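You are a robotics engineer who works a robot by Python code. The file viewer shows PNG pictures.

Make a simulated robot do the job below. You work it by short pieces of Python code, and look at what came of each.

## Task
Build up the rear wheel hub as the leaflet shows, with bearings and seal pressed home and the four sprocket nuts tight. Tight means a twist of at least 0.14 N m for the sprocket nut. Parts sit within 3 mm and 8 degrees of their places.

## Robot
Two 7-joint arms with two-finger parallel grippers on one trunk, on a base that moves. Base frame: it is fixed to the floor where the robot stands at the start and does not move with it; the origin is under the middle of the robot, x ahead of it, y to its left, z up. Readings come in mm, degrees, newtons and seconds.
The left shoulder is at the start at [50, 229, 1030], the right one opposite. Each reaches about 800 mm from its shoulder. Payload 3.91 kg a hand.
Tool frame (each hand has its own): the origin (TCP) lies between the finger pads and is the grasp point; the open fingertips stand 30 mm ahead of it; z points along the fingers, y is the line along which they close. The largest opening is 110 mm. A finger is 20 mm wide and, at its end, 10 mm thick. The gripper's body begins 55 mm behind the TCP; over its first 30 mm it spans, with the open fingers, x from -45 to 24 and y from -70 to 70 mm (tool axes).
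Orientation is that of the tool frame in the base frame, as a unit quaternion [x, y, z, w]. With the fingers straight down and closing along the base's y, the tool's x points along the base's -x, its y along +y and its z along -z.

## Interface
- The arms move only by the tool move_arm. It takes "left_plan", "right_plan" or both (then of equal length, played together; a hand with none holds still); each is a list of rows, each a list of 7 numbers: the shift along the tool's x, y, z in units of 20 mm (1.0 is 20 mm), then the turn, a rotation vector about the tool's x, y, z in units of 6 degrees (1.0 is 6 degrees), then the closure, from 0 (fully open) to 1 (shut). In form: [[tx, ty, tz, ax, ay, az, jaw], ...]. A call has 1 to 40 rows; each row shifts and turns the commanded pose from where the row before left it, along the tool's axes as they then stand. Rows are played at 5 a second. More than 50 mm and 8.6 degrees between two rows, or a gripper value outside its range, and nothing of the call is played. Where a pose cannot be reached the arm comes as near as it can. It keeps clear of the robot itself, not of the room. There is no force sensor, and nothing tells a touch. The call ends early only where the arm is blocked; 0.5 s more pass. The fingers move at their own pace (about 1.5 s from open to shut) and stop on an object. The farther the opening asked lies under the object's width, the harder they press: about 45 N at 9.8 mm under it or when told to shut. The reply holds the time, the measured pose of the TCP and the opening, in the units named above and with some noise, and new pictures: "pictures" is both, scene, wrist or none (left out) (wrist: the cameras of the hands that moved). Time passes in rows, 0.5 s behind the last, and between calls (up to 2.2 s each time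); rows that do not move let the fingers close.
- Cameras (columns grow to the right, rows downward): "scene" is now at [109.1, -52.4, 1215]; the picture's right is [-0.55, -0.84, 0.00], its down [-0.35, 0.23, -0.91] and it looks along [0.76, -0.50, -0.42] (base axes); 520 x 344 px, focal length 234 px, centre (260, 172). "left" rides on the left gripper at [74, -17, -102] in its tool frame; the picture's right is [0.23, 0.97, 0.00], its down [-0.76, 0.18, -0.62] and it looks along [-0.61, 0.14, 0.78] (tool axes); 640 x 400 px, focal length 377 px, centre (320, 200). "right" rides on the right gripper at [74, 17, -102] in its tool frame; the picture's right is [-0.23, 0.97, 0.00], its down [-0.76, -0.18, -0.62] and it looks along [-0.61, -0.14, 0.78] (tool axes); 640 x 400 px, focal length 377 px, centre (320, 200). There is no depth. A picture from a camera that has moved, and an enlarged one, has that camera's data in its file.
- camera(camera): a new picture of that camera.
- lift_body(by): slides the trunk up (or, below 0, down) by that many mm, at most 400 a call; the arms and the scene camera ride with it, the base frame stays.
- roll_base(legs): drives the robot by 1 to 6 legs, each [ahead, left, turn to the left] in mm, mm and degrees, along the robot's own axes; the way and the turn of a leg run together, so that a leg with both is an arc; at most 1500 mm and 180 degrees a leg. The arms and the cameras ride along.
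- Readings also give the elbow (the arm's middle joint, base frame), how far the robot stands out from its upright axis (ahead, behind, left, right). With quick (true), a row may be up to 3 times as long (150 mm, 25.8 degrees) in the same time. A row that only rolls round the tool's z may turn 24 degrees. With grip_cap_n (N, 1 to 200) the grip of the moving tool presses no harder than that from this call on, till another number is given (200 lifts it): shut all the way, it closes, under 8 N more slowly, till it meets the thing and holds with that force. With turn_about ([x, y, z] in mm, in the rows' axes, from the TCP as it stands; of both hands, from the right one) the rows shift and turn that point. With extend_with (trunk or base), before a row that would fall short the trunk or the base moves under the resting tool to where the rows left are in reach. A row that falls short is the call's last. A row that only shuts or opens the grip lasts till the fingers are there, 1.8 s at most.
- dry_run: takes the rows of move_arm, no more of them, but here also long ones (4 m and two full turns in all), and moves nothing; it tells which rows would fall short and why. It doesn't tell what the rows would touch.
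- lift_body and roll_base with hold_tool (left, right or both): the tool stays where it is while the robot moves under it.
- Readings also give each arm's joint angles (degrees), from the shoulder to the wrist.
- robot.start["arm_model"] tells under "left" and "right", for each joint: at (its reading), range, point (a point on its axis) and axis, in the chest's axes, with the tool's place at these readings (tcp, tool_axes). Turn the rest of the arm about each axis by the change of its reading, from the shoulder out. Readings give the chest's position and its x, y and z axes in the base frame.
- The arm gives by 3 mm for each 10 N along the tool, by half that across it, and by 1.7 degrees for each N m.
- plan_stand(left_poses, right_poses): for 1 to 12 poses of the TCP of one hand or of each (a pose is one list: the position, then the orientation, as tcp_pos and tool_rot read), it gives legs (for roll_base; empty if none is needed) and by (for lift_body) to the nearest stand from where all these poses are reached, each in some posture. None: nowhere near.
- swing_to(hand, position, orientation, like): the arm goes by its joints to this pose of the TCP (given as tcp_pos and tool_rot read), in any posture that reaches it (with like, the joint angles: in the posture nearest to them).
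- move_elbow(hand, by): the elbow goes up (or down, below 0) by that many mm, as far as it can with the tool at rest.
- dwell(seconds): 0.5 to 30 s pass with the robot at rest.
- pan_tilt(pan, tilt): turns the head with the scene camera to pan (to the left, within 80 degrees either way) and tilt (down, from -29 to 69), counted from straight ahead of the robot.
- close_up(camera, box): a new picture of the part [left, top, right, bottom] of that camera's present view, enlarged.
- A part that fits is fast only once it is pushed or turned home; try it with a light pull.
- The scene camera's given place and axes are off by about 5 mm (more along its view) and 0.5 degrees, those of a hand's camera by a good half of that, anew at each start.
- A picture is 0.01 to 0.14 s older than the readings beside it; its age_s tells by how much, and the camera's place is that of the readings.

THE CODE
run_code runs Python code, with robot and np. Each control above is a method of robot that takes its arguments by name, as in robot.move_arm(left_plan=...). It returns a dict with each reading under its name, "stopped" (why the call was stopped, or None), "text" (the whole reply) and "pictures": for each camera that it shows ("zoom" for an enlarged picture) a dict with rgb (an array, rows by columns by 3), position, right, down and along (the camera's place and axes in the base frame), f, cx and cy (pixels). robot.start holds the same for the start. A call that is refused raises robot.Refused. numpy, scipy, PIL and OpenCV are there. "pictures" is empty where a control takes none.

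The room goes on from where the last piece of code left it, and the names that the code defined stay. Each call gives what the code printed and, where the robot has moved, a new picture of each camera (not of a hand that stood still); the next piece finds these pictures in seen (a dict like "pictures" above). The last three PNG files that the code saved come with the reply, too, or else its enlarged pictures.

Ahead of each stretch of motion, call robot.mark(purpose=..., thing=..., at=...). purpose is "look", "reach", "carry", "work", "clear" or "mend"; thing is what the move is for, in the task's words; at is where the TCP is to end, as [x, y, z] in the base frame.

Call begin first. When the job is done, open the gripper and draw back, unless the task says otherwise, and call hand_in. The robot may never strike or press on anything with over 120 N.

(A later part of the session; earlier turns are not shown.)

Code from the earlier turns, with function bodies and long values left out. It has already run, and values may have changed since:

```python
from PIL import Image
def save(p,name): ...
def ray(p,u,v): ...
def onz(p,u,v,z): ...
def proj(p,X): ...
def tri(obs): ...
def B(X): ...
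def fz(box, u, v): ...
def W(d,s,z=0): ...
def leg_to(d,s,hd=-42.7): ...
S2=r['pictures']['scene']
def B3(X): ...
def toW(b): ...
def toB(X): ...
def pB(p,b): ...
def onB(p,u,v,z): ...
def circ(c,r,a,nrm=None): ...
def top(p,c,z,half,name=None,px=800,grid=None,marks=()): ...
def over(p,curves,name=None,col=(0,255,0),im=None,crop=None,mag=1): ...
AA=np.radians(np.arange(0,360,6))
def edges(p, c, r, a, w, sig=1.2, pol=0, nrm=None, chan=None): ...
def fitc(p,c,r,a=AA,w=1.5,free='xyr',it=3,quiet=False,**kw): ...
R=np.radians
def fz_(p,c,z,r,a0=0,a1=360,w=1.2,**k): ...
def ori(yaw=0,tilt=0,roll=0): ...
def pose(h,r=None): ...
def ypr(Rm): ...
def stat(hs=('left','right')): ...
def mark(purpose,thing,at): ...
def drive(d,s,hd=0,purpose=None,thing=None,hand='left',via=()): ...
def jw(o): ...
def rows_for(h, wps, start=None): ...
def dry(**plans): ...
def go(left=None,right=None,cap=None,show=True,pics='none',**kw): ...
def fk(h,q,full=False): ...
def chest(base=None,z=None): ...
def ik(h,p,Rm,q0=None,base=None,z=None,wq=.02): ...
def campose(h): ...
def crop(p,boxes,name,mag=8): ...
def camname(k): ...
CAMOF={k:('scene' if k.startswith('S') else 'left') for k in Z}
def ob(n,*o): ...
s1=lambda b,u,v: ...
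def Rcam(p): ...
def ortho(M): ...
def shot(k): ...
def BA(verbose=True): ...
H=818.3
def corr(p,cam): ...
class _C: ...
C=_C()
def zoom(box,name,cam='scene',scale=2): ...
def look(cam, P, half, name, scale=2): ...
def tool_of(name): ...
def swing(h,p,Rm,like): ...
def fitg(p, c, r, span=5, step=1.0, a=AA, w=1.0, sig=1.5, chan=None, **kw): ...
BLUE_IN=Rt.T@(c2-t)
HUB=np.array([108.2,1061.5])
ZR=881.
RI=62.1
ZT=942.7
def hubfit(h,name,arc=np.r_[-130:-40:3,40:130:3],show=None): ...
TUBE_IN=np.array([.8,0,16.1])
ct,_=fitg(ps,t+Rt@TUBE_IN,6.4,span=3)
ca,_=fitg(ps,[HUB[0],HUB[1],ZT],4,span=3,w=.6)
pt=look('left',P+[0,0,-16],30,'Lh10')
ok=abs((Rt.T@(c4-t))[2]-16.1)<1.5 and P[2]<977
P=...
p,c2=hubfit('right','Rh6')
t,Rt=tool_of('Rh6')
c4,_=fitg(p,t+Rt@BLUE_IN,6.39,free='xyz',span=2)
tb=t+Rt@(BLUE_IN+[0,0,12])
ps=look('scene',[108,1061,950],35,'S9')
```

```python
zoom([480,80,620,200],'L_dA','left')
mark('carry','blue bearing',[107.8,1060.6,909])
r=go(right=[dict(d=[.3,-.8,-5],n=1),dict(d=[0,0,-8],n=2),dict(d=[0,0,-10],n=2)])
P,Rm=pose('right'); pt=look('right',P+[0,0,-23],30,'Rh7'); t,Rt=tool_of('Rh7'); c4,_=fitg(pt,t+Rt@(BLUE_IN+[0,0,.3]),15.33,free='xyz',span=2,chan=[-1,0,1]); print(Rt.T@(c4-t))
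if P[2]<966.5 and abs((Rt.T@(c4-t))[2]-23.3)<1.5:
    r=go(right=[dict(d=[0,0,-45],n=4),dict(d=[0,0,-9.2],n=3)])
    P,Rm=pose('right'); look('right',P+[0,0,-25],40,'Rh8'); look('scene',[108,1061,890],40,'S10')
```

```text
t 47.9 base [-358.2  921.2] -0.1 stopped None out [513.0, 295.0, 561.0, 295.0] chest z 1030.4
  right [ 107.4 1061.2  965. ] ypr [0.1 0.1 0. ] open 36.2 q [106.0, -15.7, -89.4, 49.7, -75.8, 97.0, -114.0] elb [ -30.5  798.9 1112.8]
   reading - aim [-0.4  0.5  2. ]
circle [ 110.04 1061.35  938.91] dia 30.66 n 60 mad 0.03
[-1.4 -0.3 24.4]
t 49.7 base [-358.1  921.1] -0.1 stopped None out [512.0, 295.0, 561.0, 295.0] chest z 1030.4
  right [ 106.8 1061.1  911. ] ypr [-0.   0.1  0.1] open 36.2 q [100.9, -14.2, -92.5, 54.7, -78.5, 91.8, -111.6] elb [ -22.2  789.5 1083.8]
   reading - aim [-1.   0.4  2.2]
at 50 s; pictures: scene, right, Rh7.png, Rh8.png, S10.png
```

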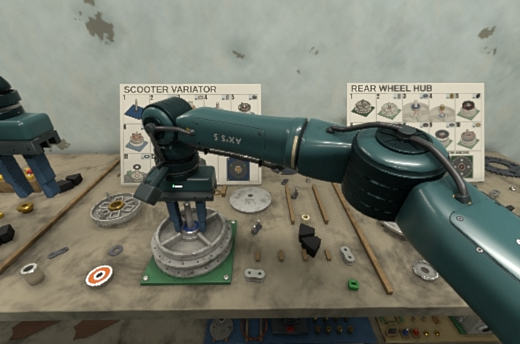

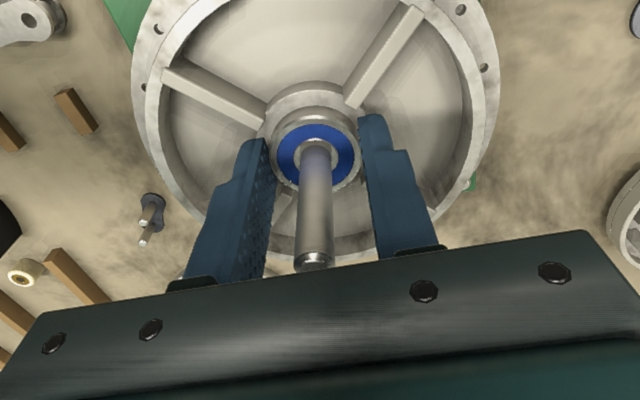

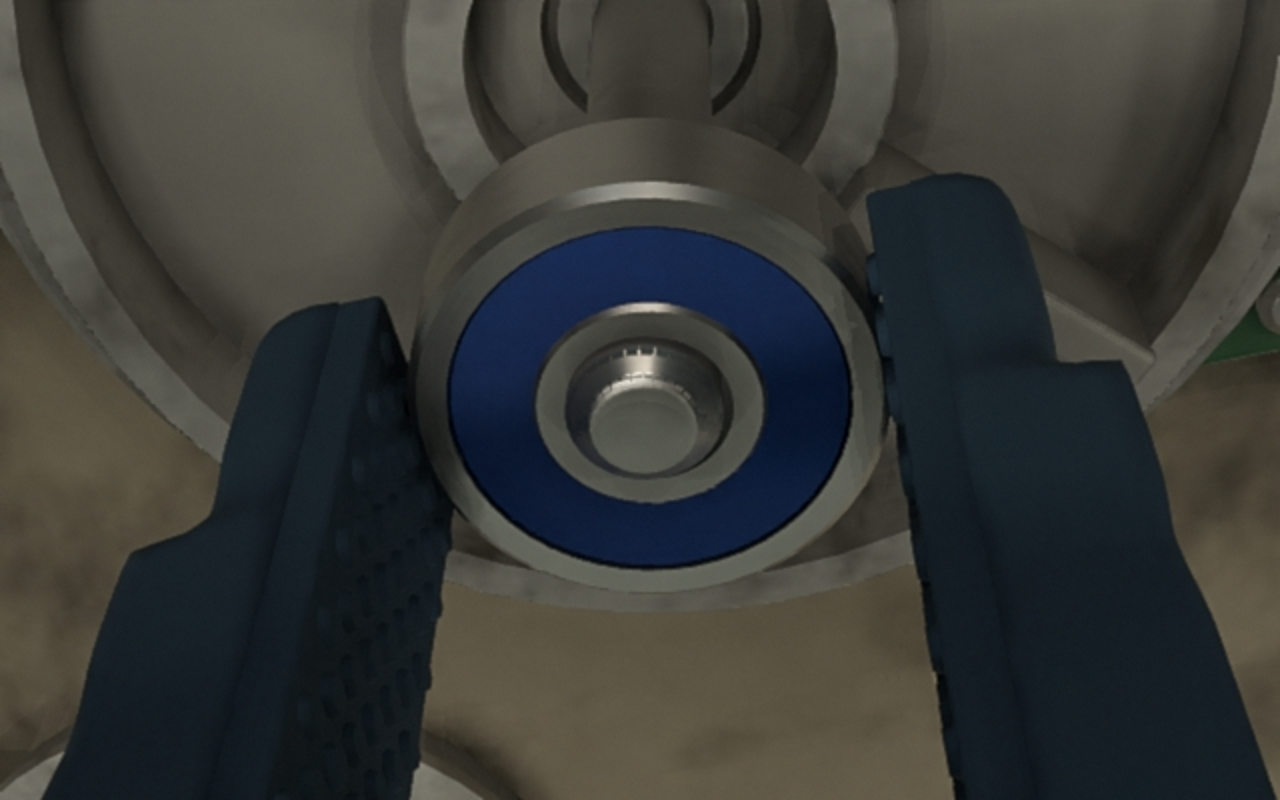

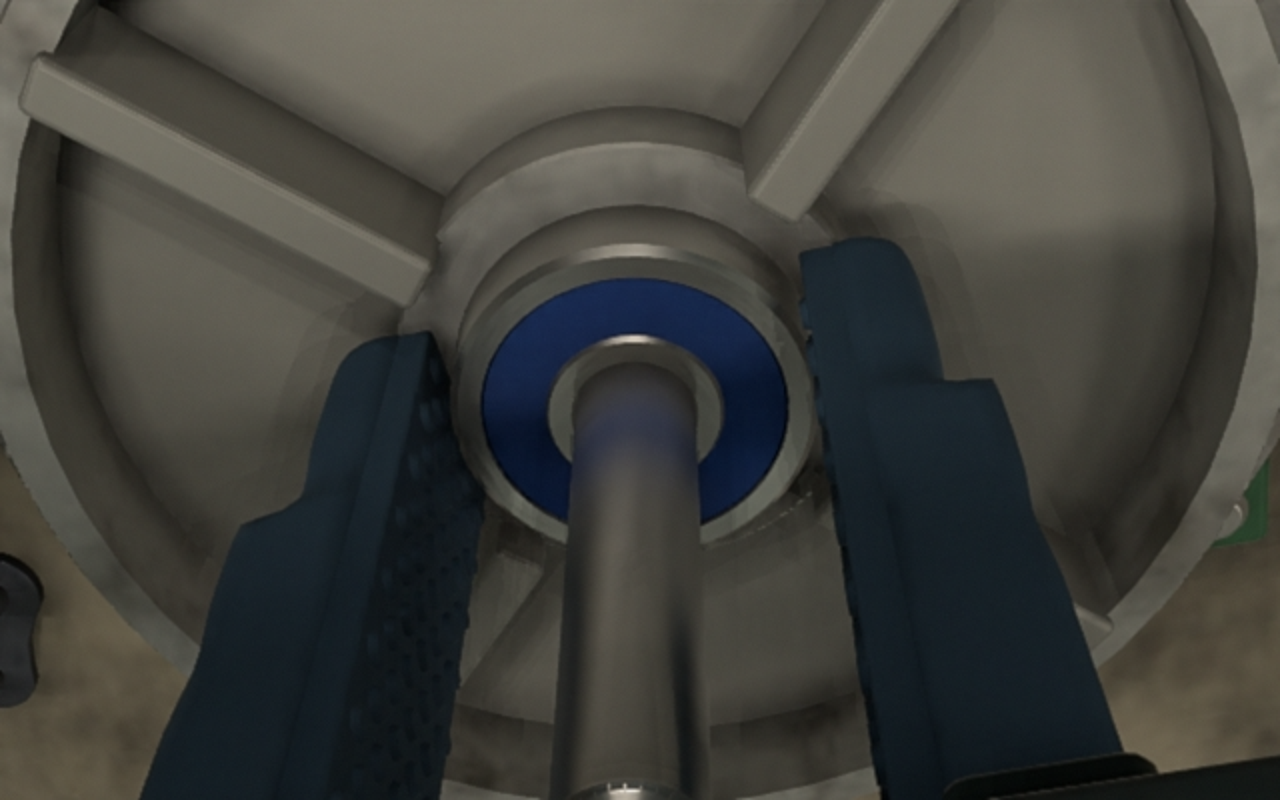

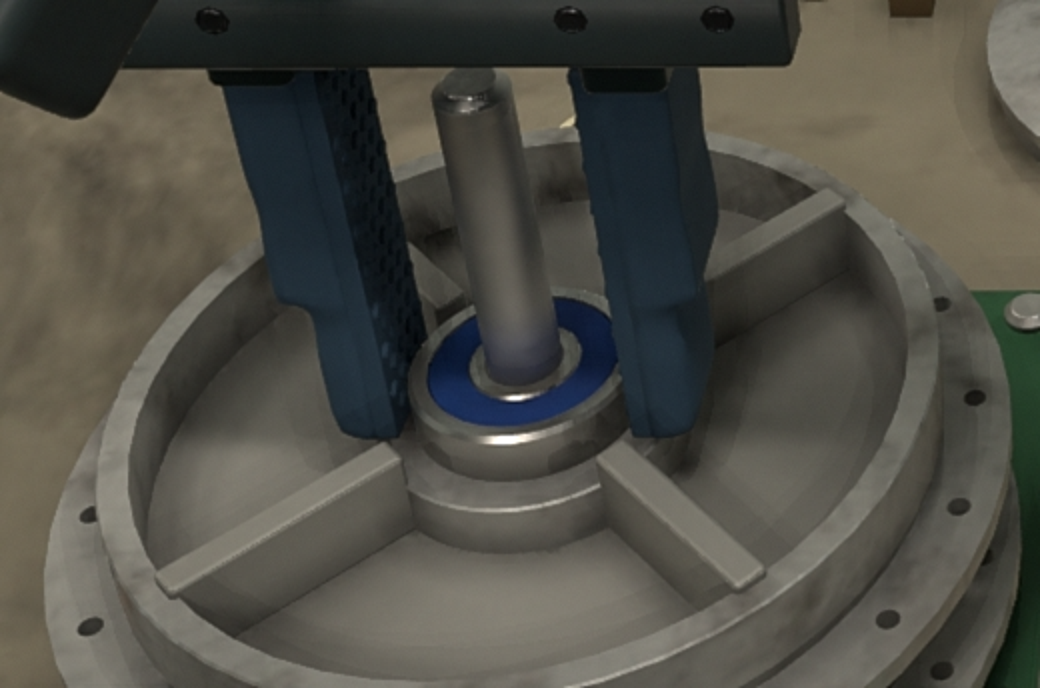

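```python
mark('work','press the blue bearing home',[107.8,1060.6,909])
r=go(right=[dict(n=1,o=43)],show=False)
r=go(right=[dict(d=[0,0,12],n=2),dict(n=1,o=20)])
def ringz(h,name,z0,rad,chan=None,arc=np.r_[40:320:4],rim=np.r_[-140:-60:3,60:140:3],span=4):
    p=zoom([110,0,530,262],name,h); c,_=fitg(p,[HUB[0],HUB[1],ZR],RI,span=3,a=R(rim),free='xyz',quiet=True)
    best=[]
    for dz in np.arange(-span,span+.1,1.):
        uv,st=edges(p,[c[0],c[1],z0+dz+c[2]-ZR],rad,R(arc),.4,chan=chan); best.append((st.sum(),dz))
    dz=max(best)[1]
    cc,rr=fitc(p,[c[0],c[1],z0+dz+c[2]-ZR],rad,R(arc),w=.8,free='zr',chan=chan); t,Rt=tool_of(name)
    print('ring over rim %.2f'%(cc[2]-c[2]),'tips over rim %.2f'%(t[2]-30-c[2]),'hub-tcp',(c-t)[:2]); over(p,[circ(c,RI,AA),circ(cc,rr,AA)],name); return cc[2]-c[2],t[2]-30-c[2],(c-t)[:2]
ringz('right','Rh9',883,15.3,[-1,0,1],arc=np.r_[130:230:2],span=5)
look('scene',[108,1061,890],40,'S11')
```

```text
t 52.1 base [-358.2  921.2] -0.1 stopped None out [512.0, 295.0, 561.0, 295.0] chest z 1030.4
  right [ 106.6 1061.8  922.5] ypr [0.1 0.2 0.1] open 19.6 q [102.0, -14.6, -91.6, 53.7, -77.9, 93.0, -112.0] elb [ -23.9  790.7 1094.9]
   reading - aim [-1.2  1.1  1.7]
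circle [ 107.86 1061.39  880.58] dia 30.88 n 50 mad 0.03
ring over rim -1.27 tips over rim 10.02 hub-tcp [ 1.3 -1. ]
at 52 s; pictures: scene, right, Rh9.png, S11.png
```

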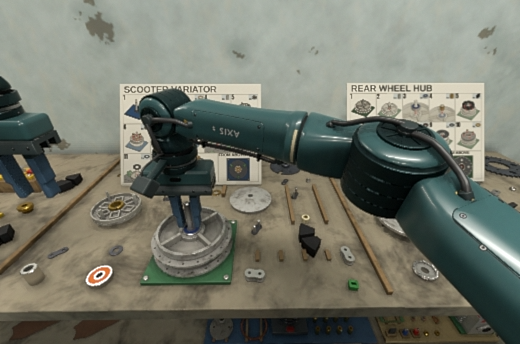

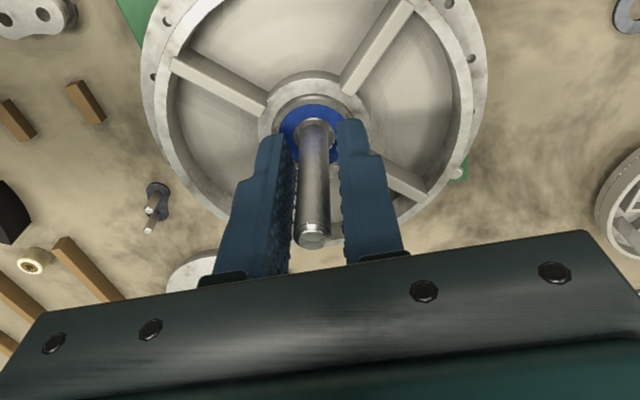

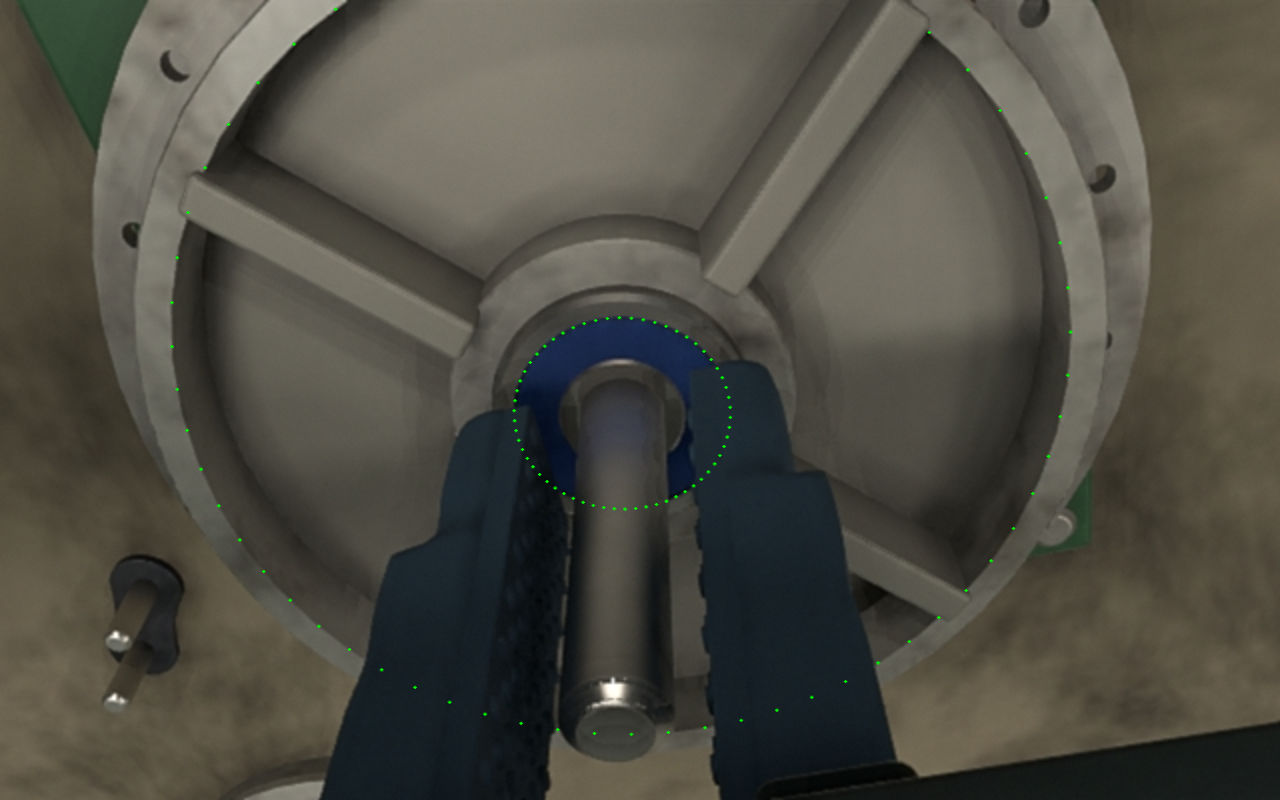

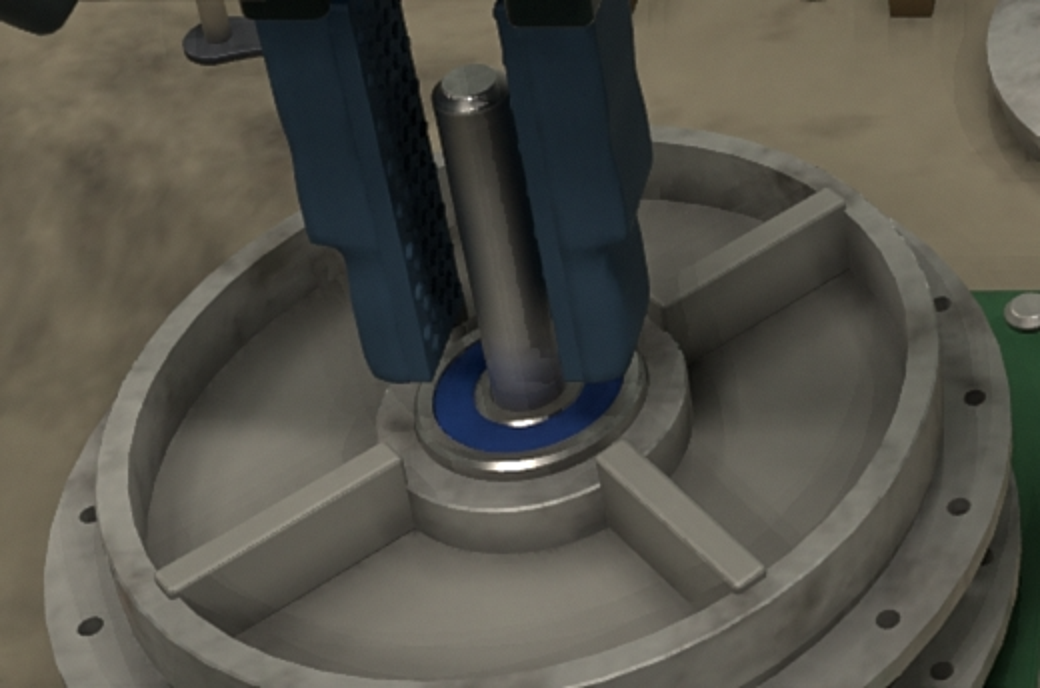

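```python
r=go(right=[dict(d=[1,-.8,-9],n=2),dict(d=[0,0,-9],n=3),dict(d=[0,0,-9],n=3),dict(n=2)])
ringz('right','Rh10',879,15.3,[-1,0,1],arc=np.r_[150:210:2],span=3)
look('scene',[108,1061,890],40,'S12')
```

```text
t 54.2 base [-358.1  921.1] -0.1 stopped None out [513.0, 295.0, 560.0, 295.0] chest z 1031.4
  right [ 107.9 1059.2  912.7] ypr [-0.   0.3  0.1] open 19.6 q [100.7, -14.3, -92.4, 54.0, -78.8, 91.9, -112.1] elb [ -21.5  787.3 1085.3]
   reading - aim [-0.9 -0.7 18.9]
circle [ 108.86 1061.79  880.86] dia 30.69 n 30 mad 0.02
ring over rim -2.01 tips over rim -1.04 hub-tcp [0.4 0.8]
at 54 s; pictures: scene, right, Rh10.png, S12.png
```

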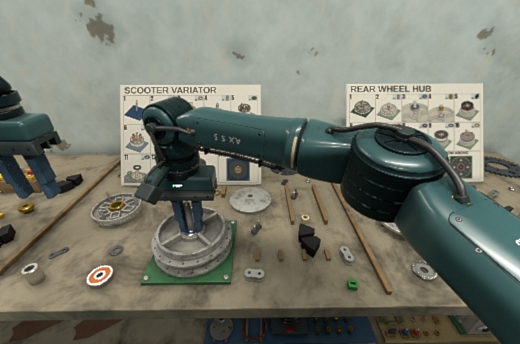

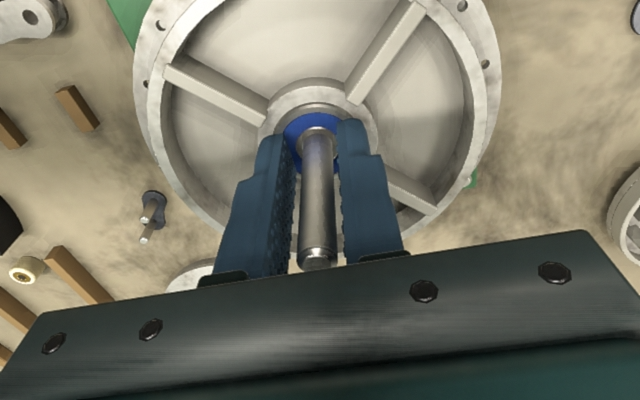

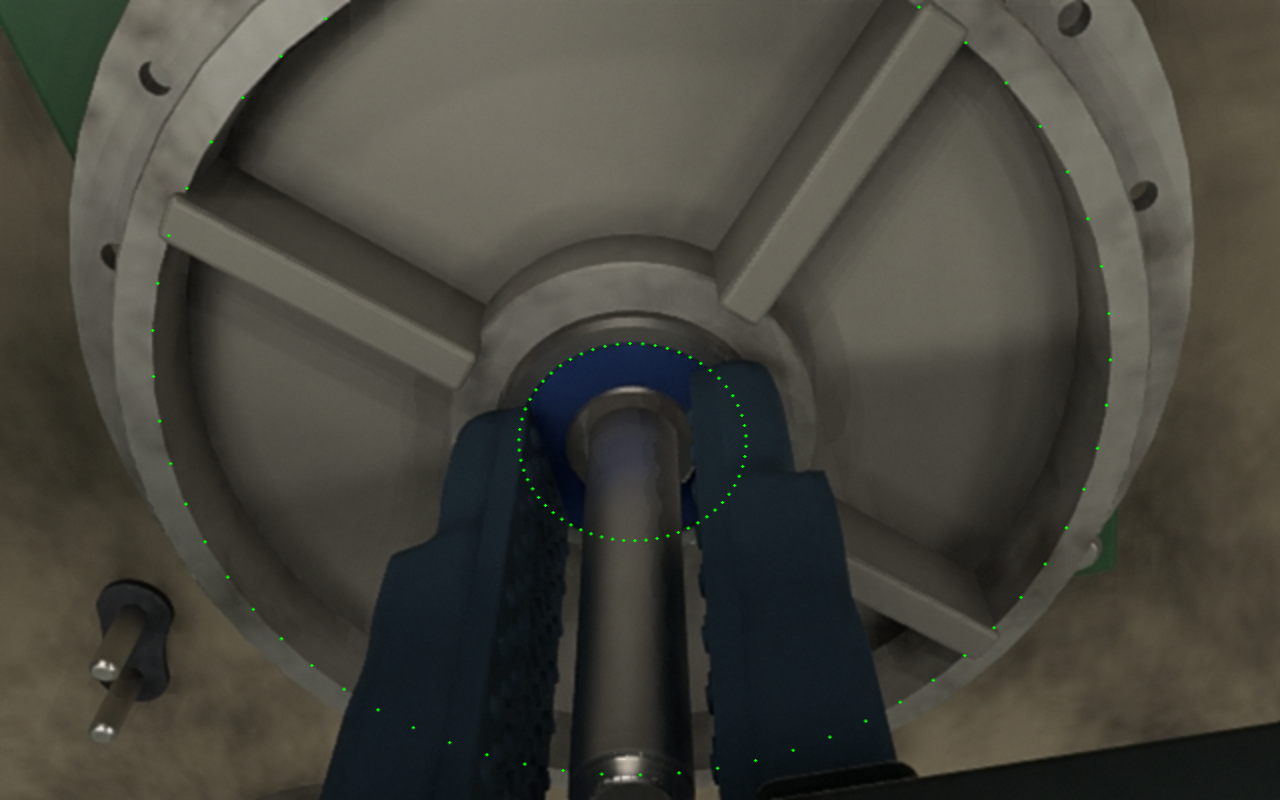

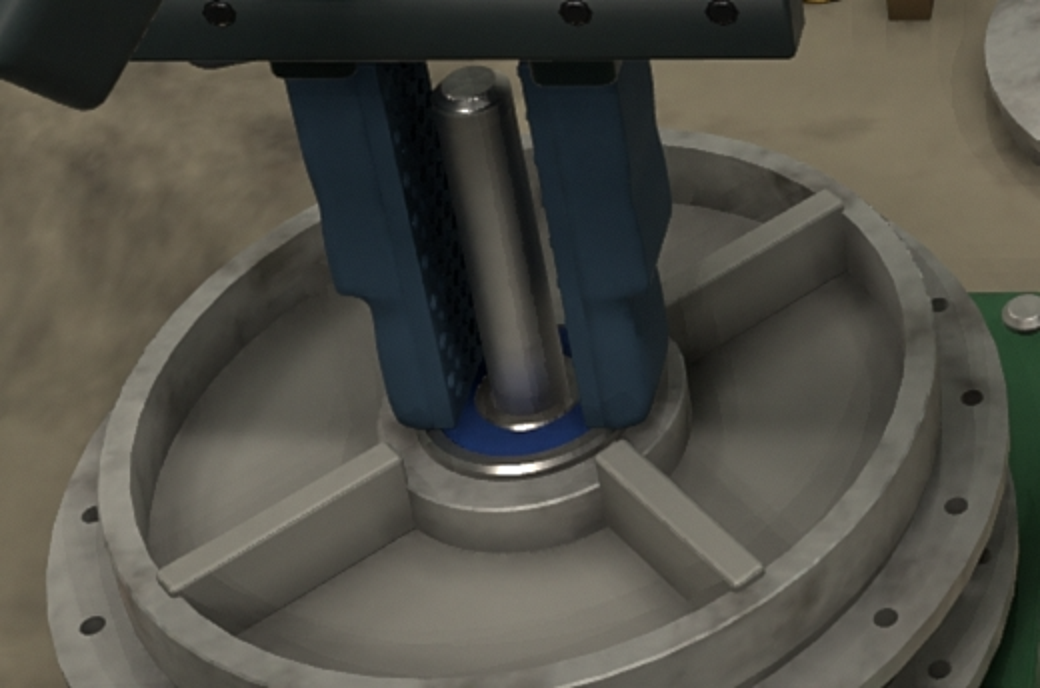

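```python
mark('clear','blue bearing',[107.8,1060.6,990])
r=go(right=[dict(d=[0,0,22],n=3),dict(d=[0,0,70],n=2,o=40)])
ringz('right','Rh11',879,15.3,[-1,0,1],arc=np.r_[50:310:4],span=3,rim=np.r_[-130:-40:3,40:130:3])
def boost(p,g=3.):
    q=dict(p); q['rgb']=(255*(np.asarray(p['rgb'])/255.)**(1/g*1.6)).clip(0,255); return q
top(boost(C['L_dD']),[318,552],841,55,'a'); top(boost(C['R_dC']),[118,820],841,55,'b')
```

```text
t 55.8 base [-358.1  921.1] -0.1 stopped None out [513.0, 295.0, 561.0, 295.0] chest z 1030.8
  right [ 106.8 1058.7  984.9] ypr [-0.   0.1 -0.1] open 39.8 q [107.9, -16.0, -87.8, 48.1, -75.3, 99.2, -114.7] elb [ -36.2  796.7 1121.6]
   reading - aim [-2.  -1.2 -0.9]
circle [ 109.03 1060.27  880.18] dia 30.48 n 65 mad 0.03
ring over rim -2.15 tips over rim 72.75 hub-tcp [0.8 1.8]
at 56 s; pictures: scene, right, Rh11.png, a.png, b.png
```

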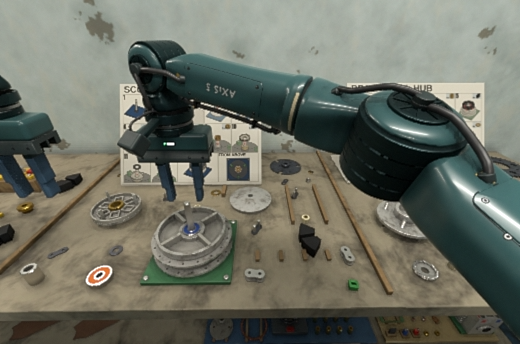

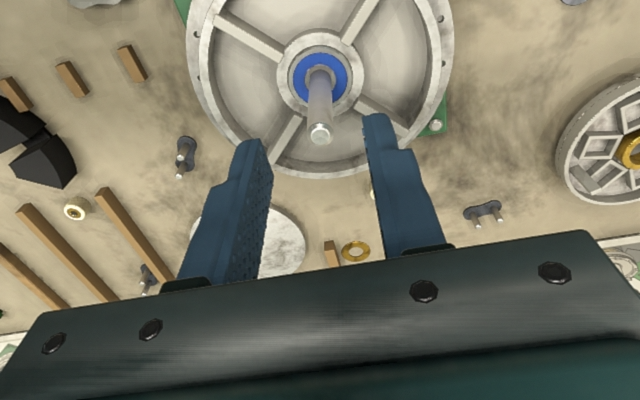

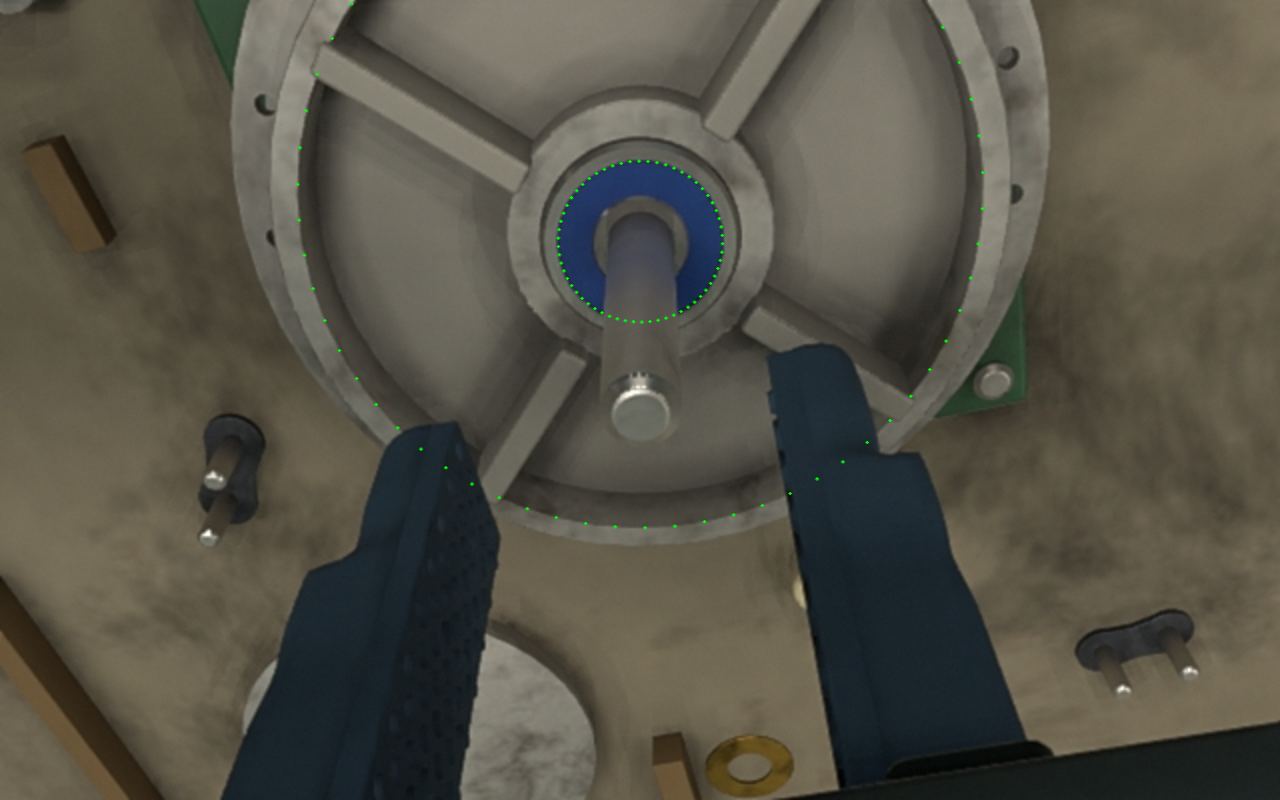

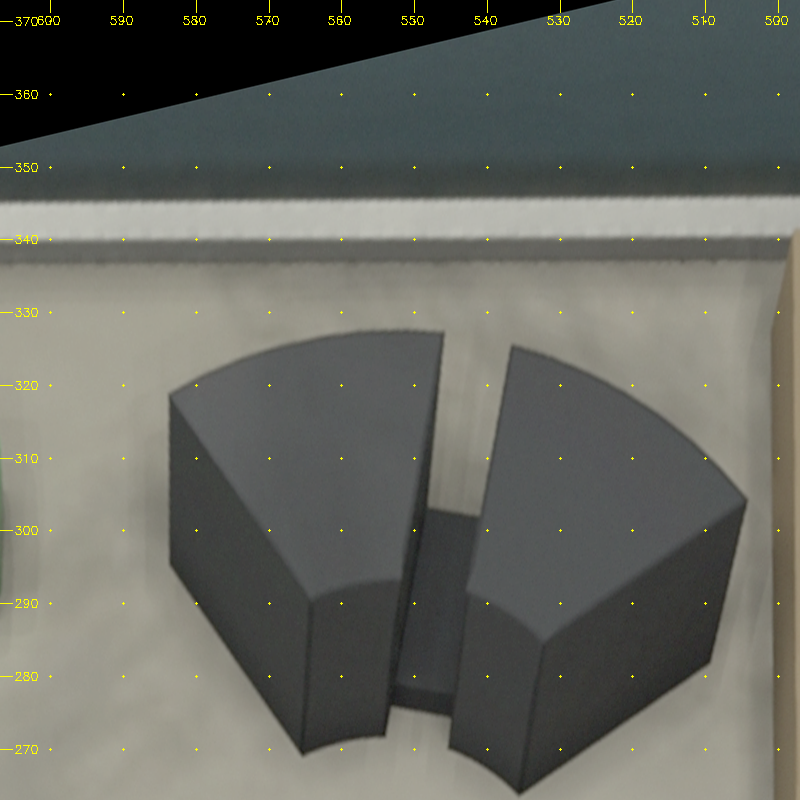

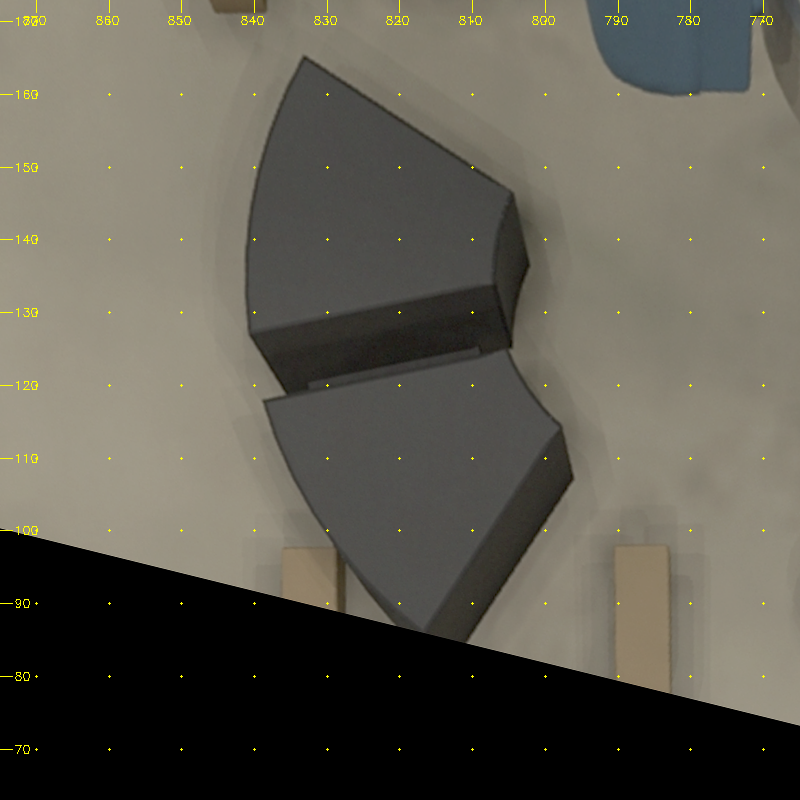

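```python
mark('reach','brass bush and damper',[30,1060,1020])
PL=[dict(n=1),dict(p=[30,1060,1020],R=ori(80),o=52)];PRr=[dict(p=[100,760,1010],v=36)]
dry(left=PL,right=PRr)
r=go(left=PL,right=PRr)
zoom([0,0,640,400],'Lbase','left')
top(boost(C['L_dA']),[128,1505],842.3,55,'a')
```

```text
11 rows: every row is in reach
t 58.6 base [-358.2  921.2] -0.1 stopped None out [508.0, 295.0, 467.0, 461.0] chest z 1031.3
  left [  30.1 1060.3 1020.9] ypr [80.  -0.1 -0.2] open 52.2 q [131.4, 37.3, -107.1, 107.0, -56.7, 89.9, -35.0] elb [-109.2 1324.2 1199.4]
  right [  99.9  762.2 1012.2] ypr [-0.   0.1 -0.1] open 39.8 q [110.4, 36.6, -87.1, 92.6, -72.6, 104.0, -121.9] elb [ -68.6  522.  1124.6]
   reading - aim [0.1 0.3 0.9]
   reading - aim [-0.1  2.2  2.2]
at 59 s; pictures: scene, right, left, Lbase.png, a.png
```

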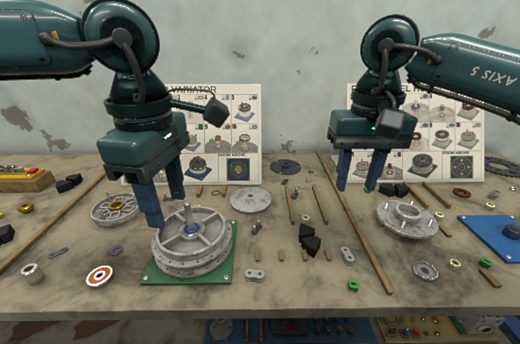

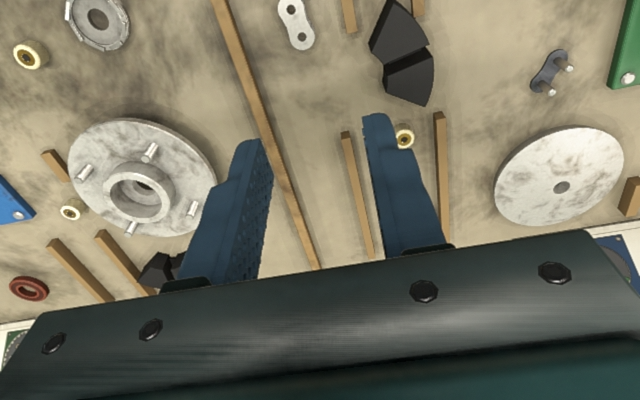

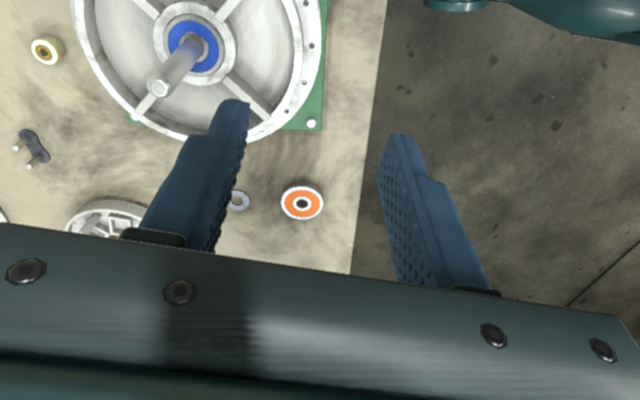

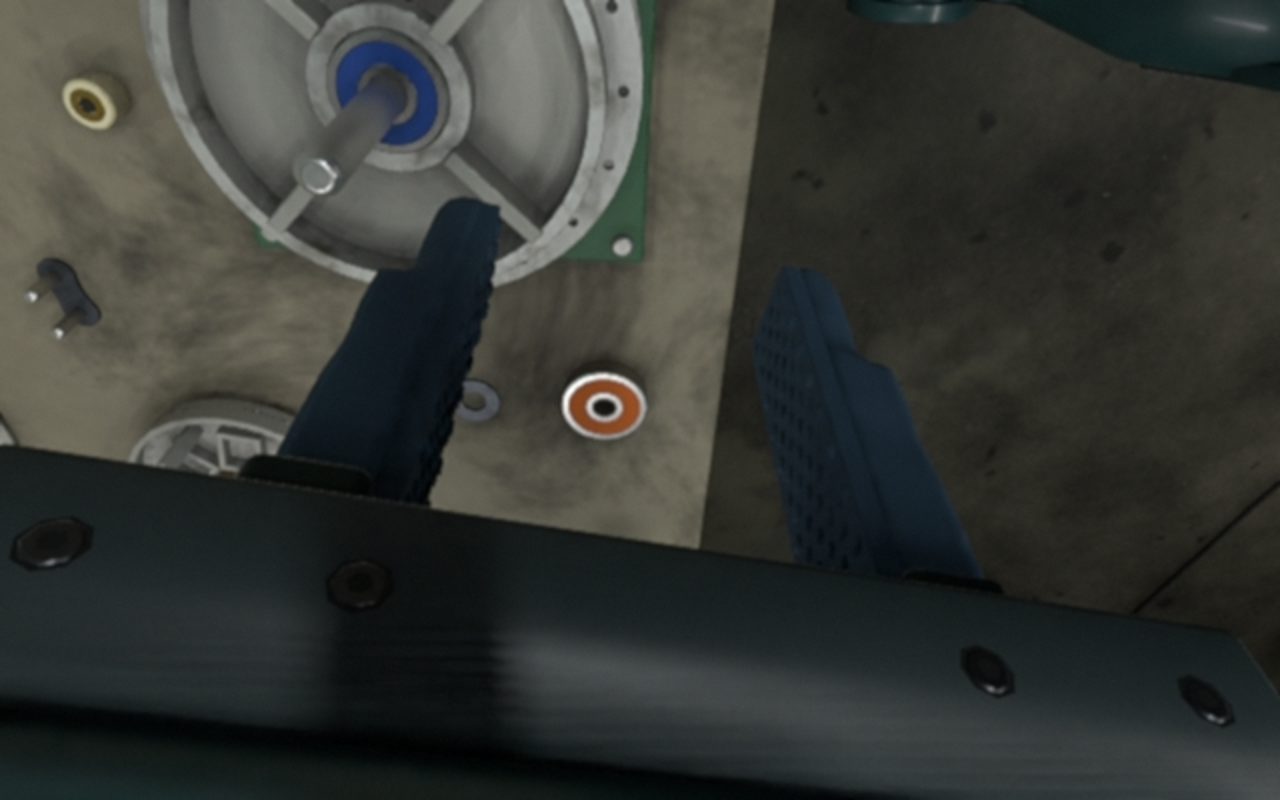

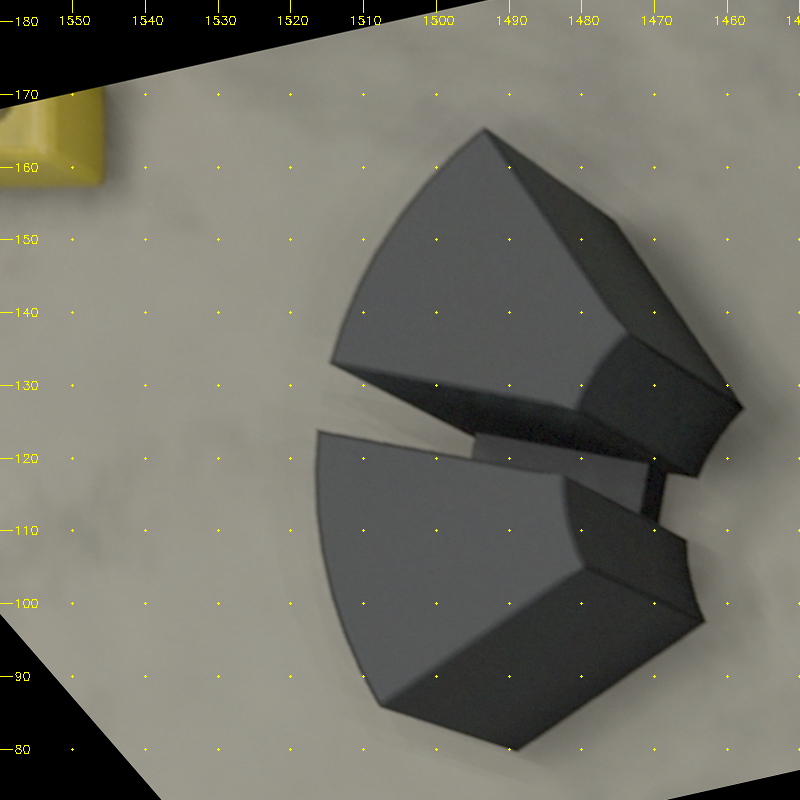

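```python
p=zoom([400,0,640,100],'Lb2','left')
Image.fromarray(boost(p,3.5)['rgb'].astype(np.uint8)).save('a.png')
b=np.array([-358.2,921.2,0])
for z in (0,100,200,300,400):
    print(z,[ (onB(C['Lbase'],u,v,z)-b)[:2] for u,v in [(850,8),(912,24),(975,8),(1030,10),(1140,66),(1279,88)]])
# shelf edge: plane of the edge in S1 against rays of other views
CAMOF['S1']='scene'; s1c=C['S1']; s2c=corr(S2,'scene')
for z in (300,350,400,450,500):
    print(z,onB(s1c,60+519/1040*171,161.5+(446-344)/1040*171,z),onB(s2c,100,333,z), onB(s2c,400,343,z))
```

```text
0 [array([ 99.6, 272.1]), array([ 11.1, 287.1]), array([-67.8, 263.4]), array([-142.3,  261.9]), array([-322.8,  323.8]), array([-534.4,  342.4])]
100 [array([125.6, 253.6]), array([ 45. , 267.3]), array([-26.8, 245.6]), array([-94.7, 244.3]), array([-259.1,  300.6]), array([-451.7,  317.7])]
200 [array([151.6, 235.1]), array([ 78.9, 247.5]), array([ 14.1, 227.9]), array([-47.1, 226.8]), array([-195.3,  277.5]), array([-369. ,  292.9])]
300 [array([177.6, 216.6]), array([112.8, 227.6]), array([ 55.1, 210.2]), array([  0.6, 209.2]), array([-131.5,  254.4]), array([-286.3,  268.1])]
400 [array([203.6, 198.1]), array([146.7, 207.8]), array([ 96. , 192.5]), array([ 48.2, 191.6]), array([-67.8, 231.3]), array([-203.6,  243.3])]
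300 [  94.4 2026.3  300. ] [ 103.1 1276.1  300. ] [ 60.1 231.5 300. ]
350 [  58.6 1919.4  350. ] [  79.2 1245.1  350. ] [ 38.6 257.8 350. ]
400 [  22.8 1812.5  400. ] [  55.4 1214.1  400. ] [ 17.1 284.2 400. ]
450 [ -13.  1705.7  450. ] [  31.5 1183.2  450. ] [ -4.4 310.5 450. ]
500 [ -48.8 1598.8  500. ] [   7.7 1152.2  500. ] [-25.9 336.9 500. ]
at 59 s; pictures: Lb2.png, a.png
```

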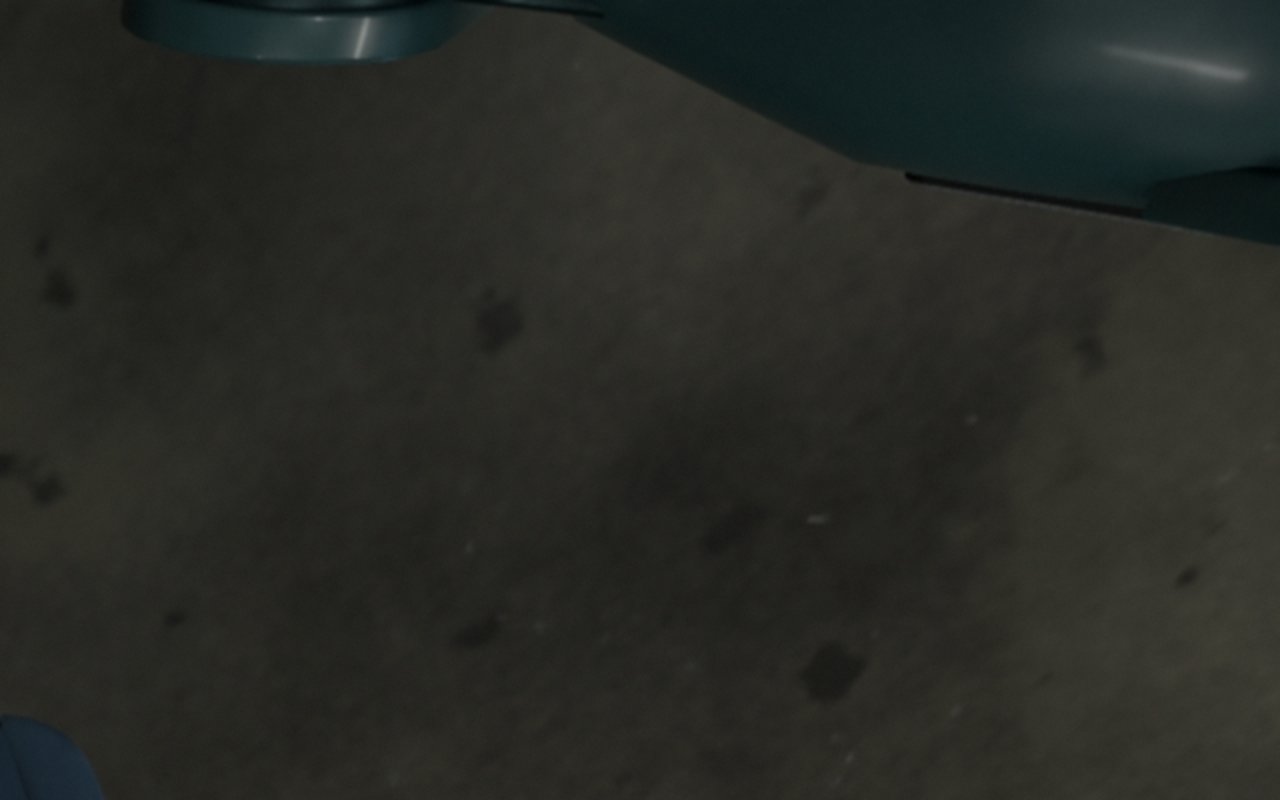

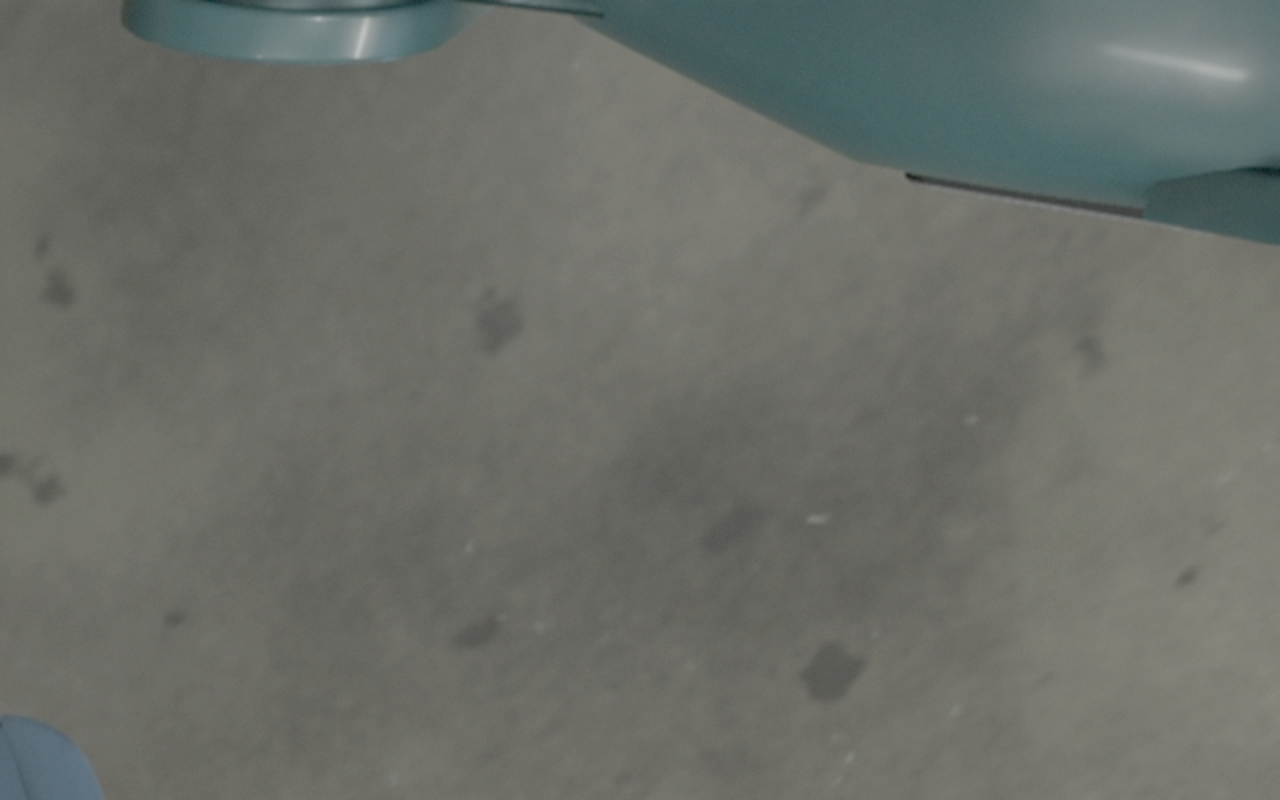

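```python
r=drive(-342,290,-10,'reach','brass bush and damper','right')
mark('reach','brass bush',[171.4,50.9,858])
PRr=[dict(p=[171.4,50.9,905],R=ori(0),o=38,v=36)]
PL=[dict(p=[240,530,985],R=ori(80),v=40),dict(p=[305,544,915],v=35)]
dry(left=PL,right=PRr)
p=look('scene',[360,545,930],130,'S13')
print([onB(C['S3_c'],u,v,H) for u,v in [(415,64),(1000,62)]])
```

```text
t 64.3 base [-353.2  305.6] -11.5 stopped None out [509.0, 295.0, 466.0, 462.0] chest z 1032.4
  left [  59.7  362.3 1020.5] ypr [68.9  0.1 -0.1] open 52.2 q [131.4, 37.3, -107.1, 106.9, -56.7, 90.0, -35.0] elb [ -32.3  652.  1198. ]
  right [  68.1   57.3 1012.5] ypr [-10.9   0.1   0.2] open 39.8 q [110.4, 36.6, -87.1, 92.6, -72.6, 103.9, -121.9] elb [-143.2 -142.9 1125.1]
10 rows: every row is in reach
[array([363.8, 662.1, 818.3]), array([366.5, 465.2, 818.3])]
at 64 s; pictures: scene, right, left, S13.png
```

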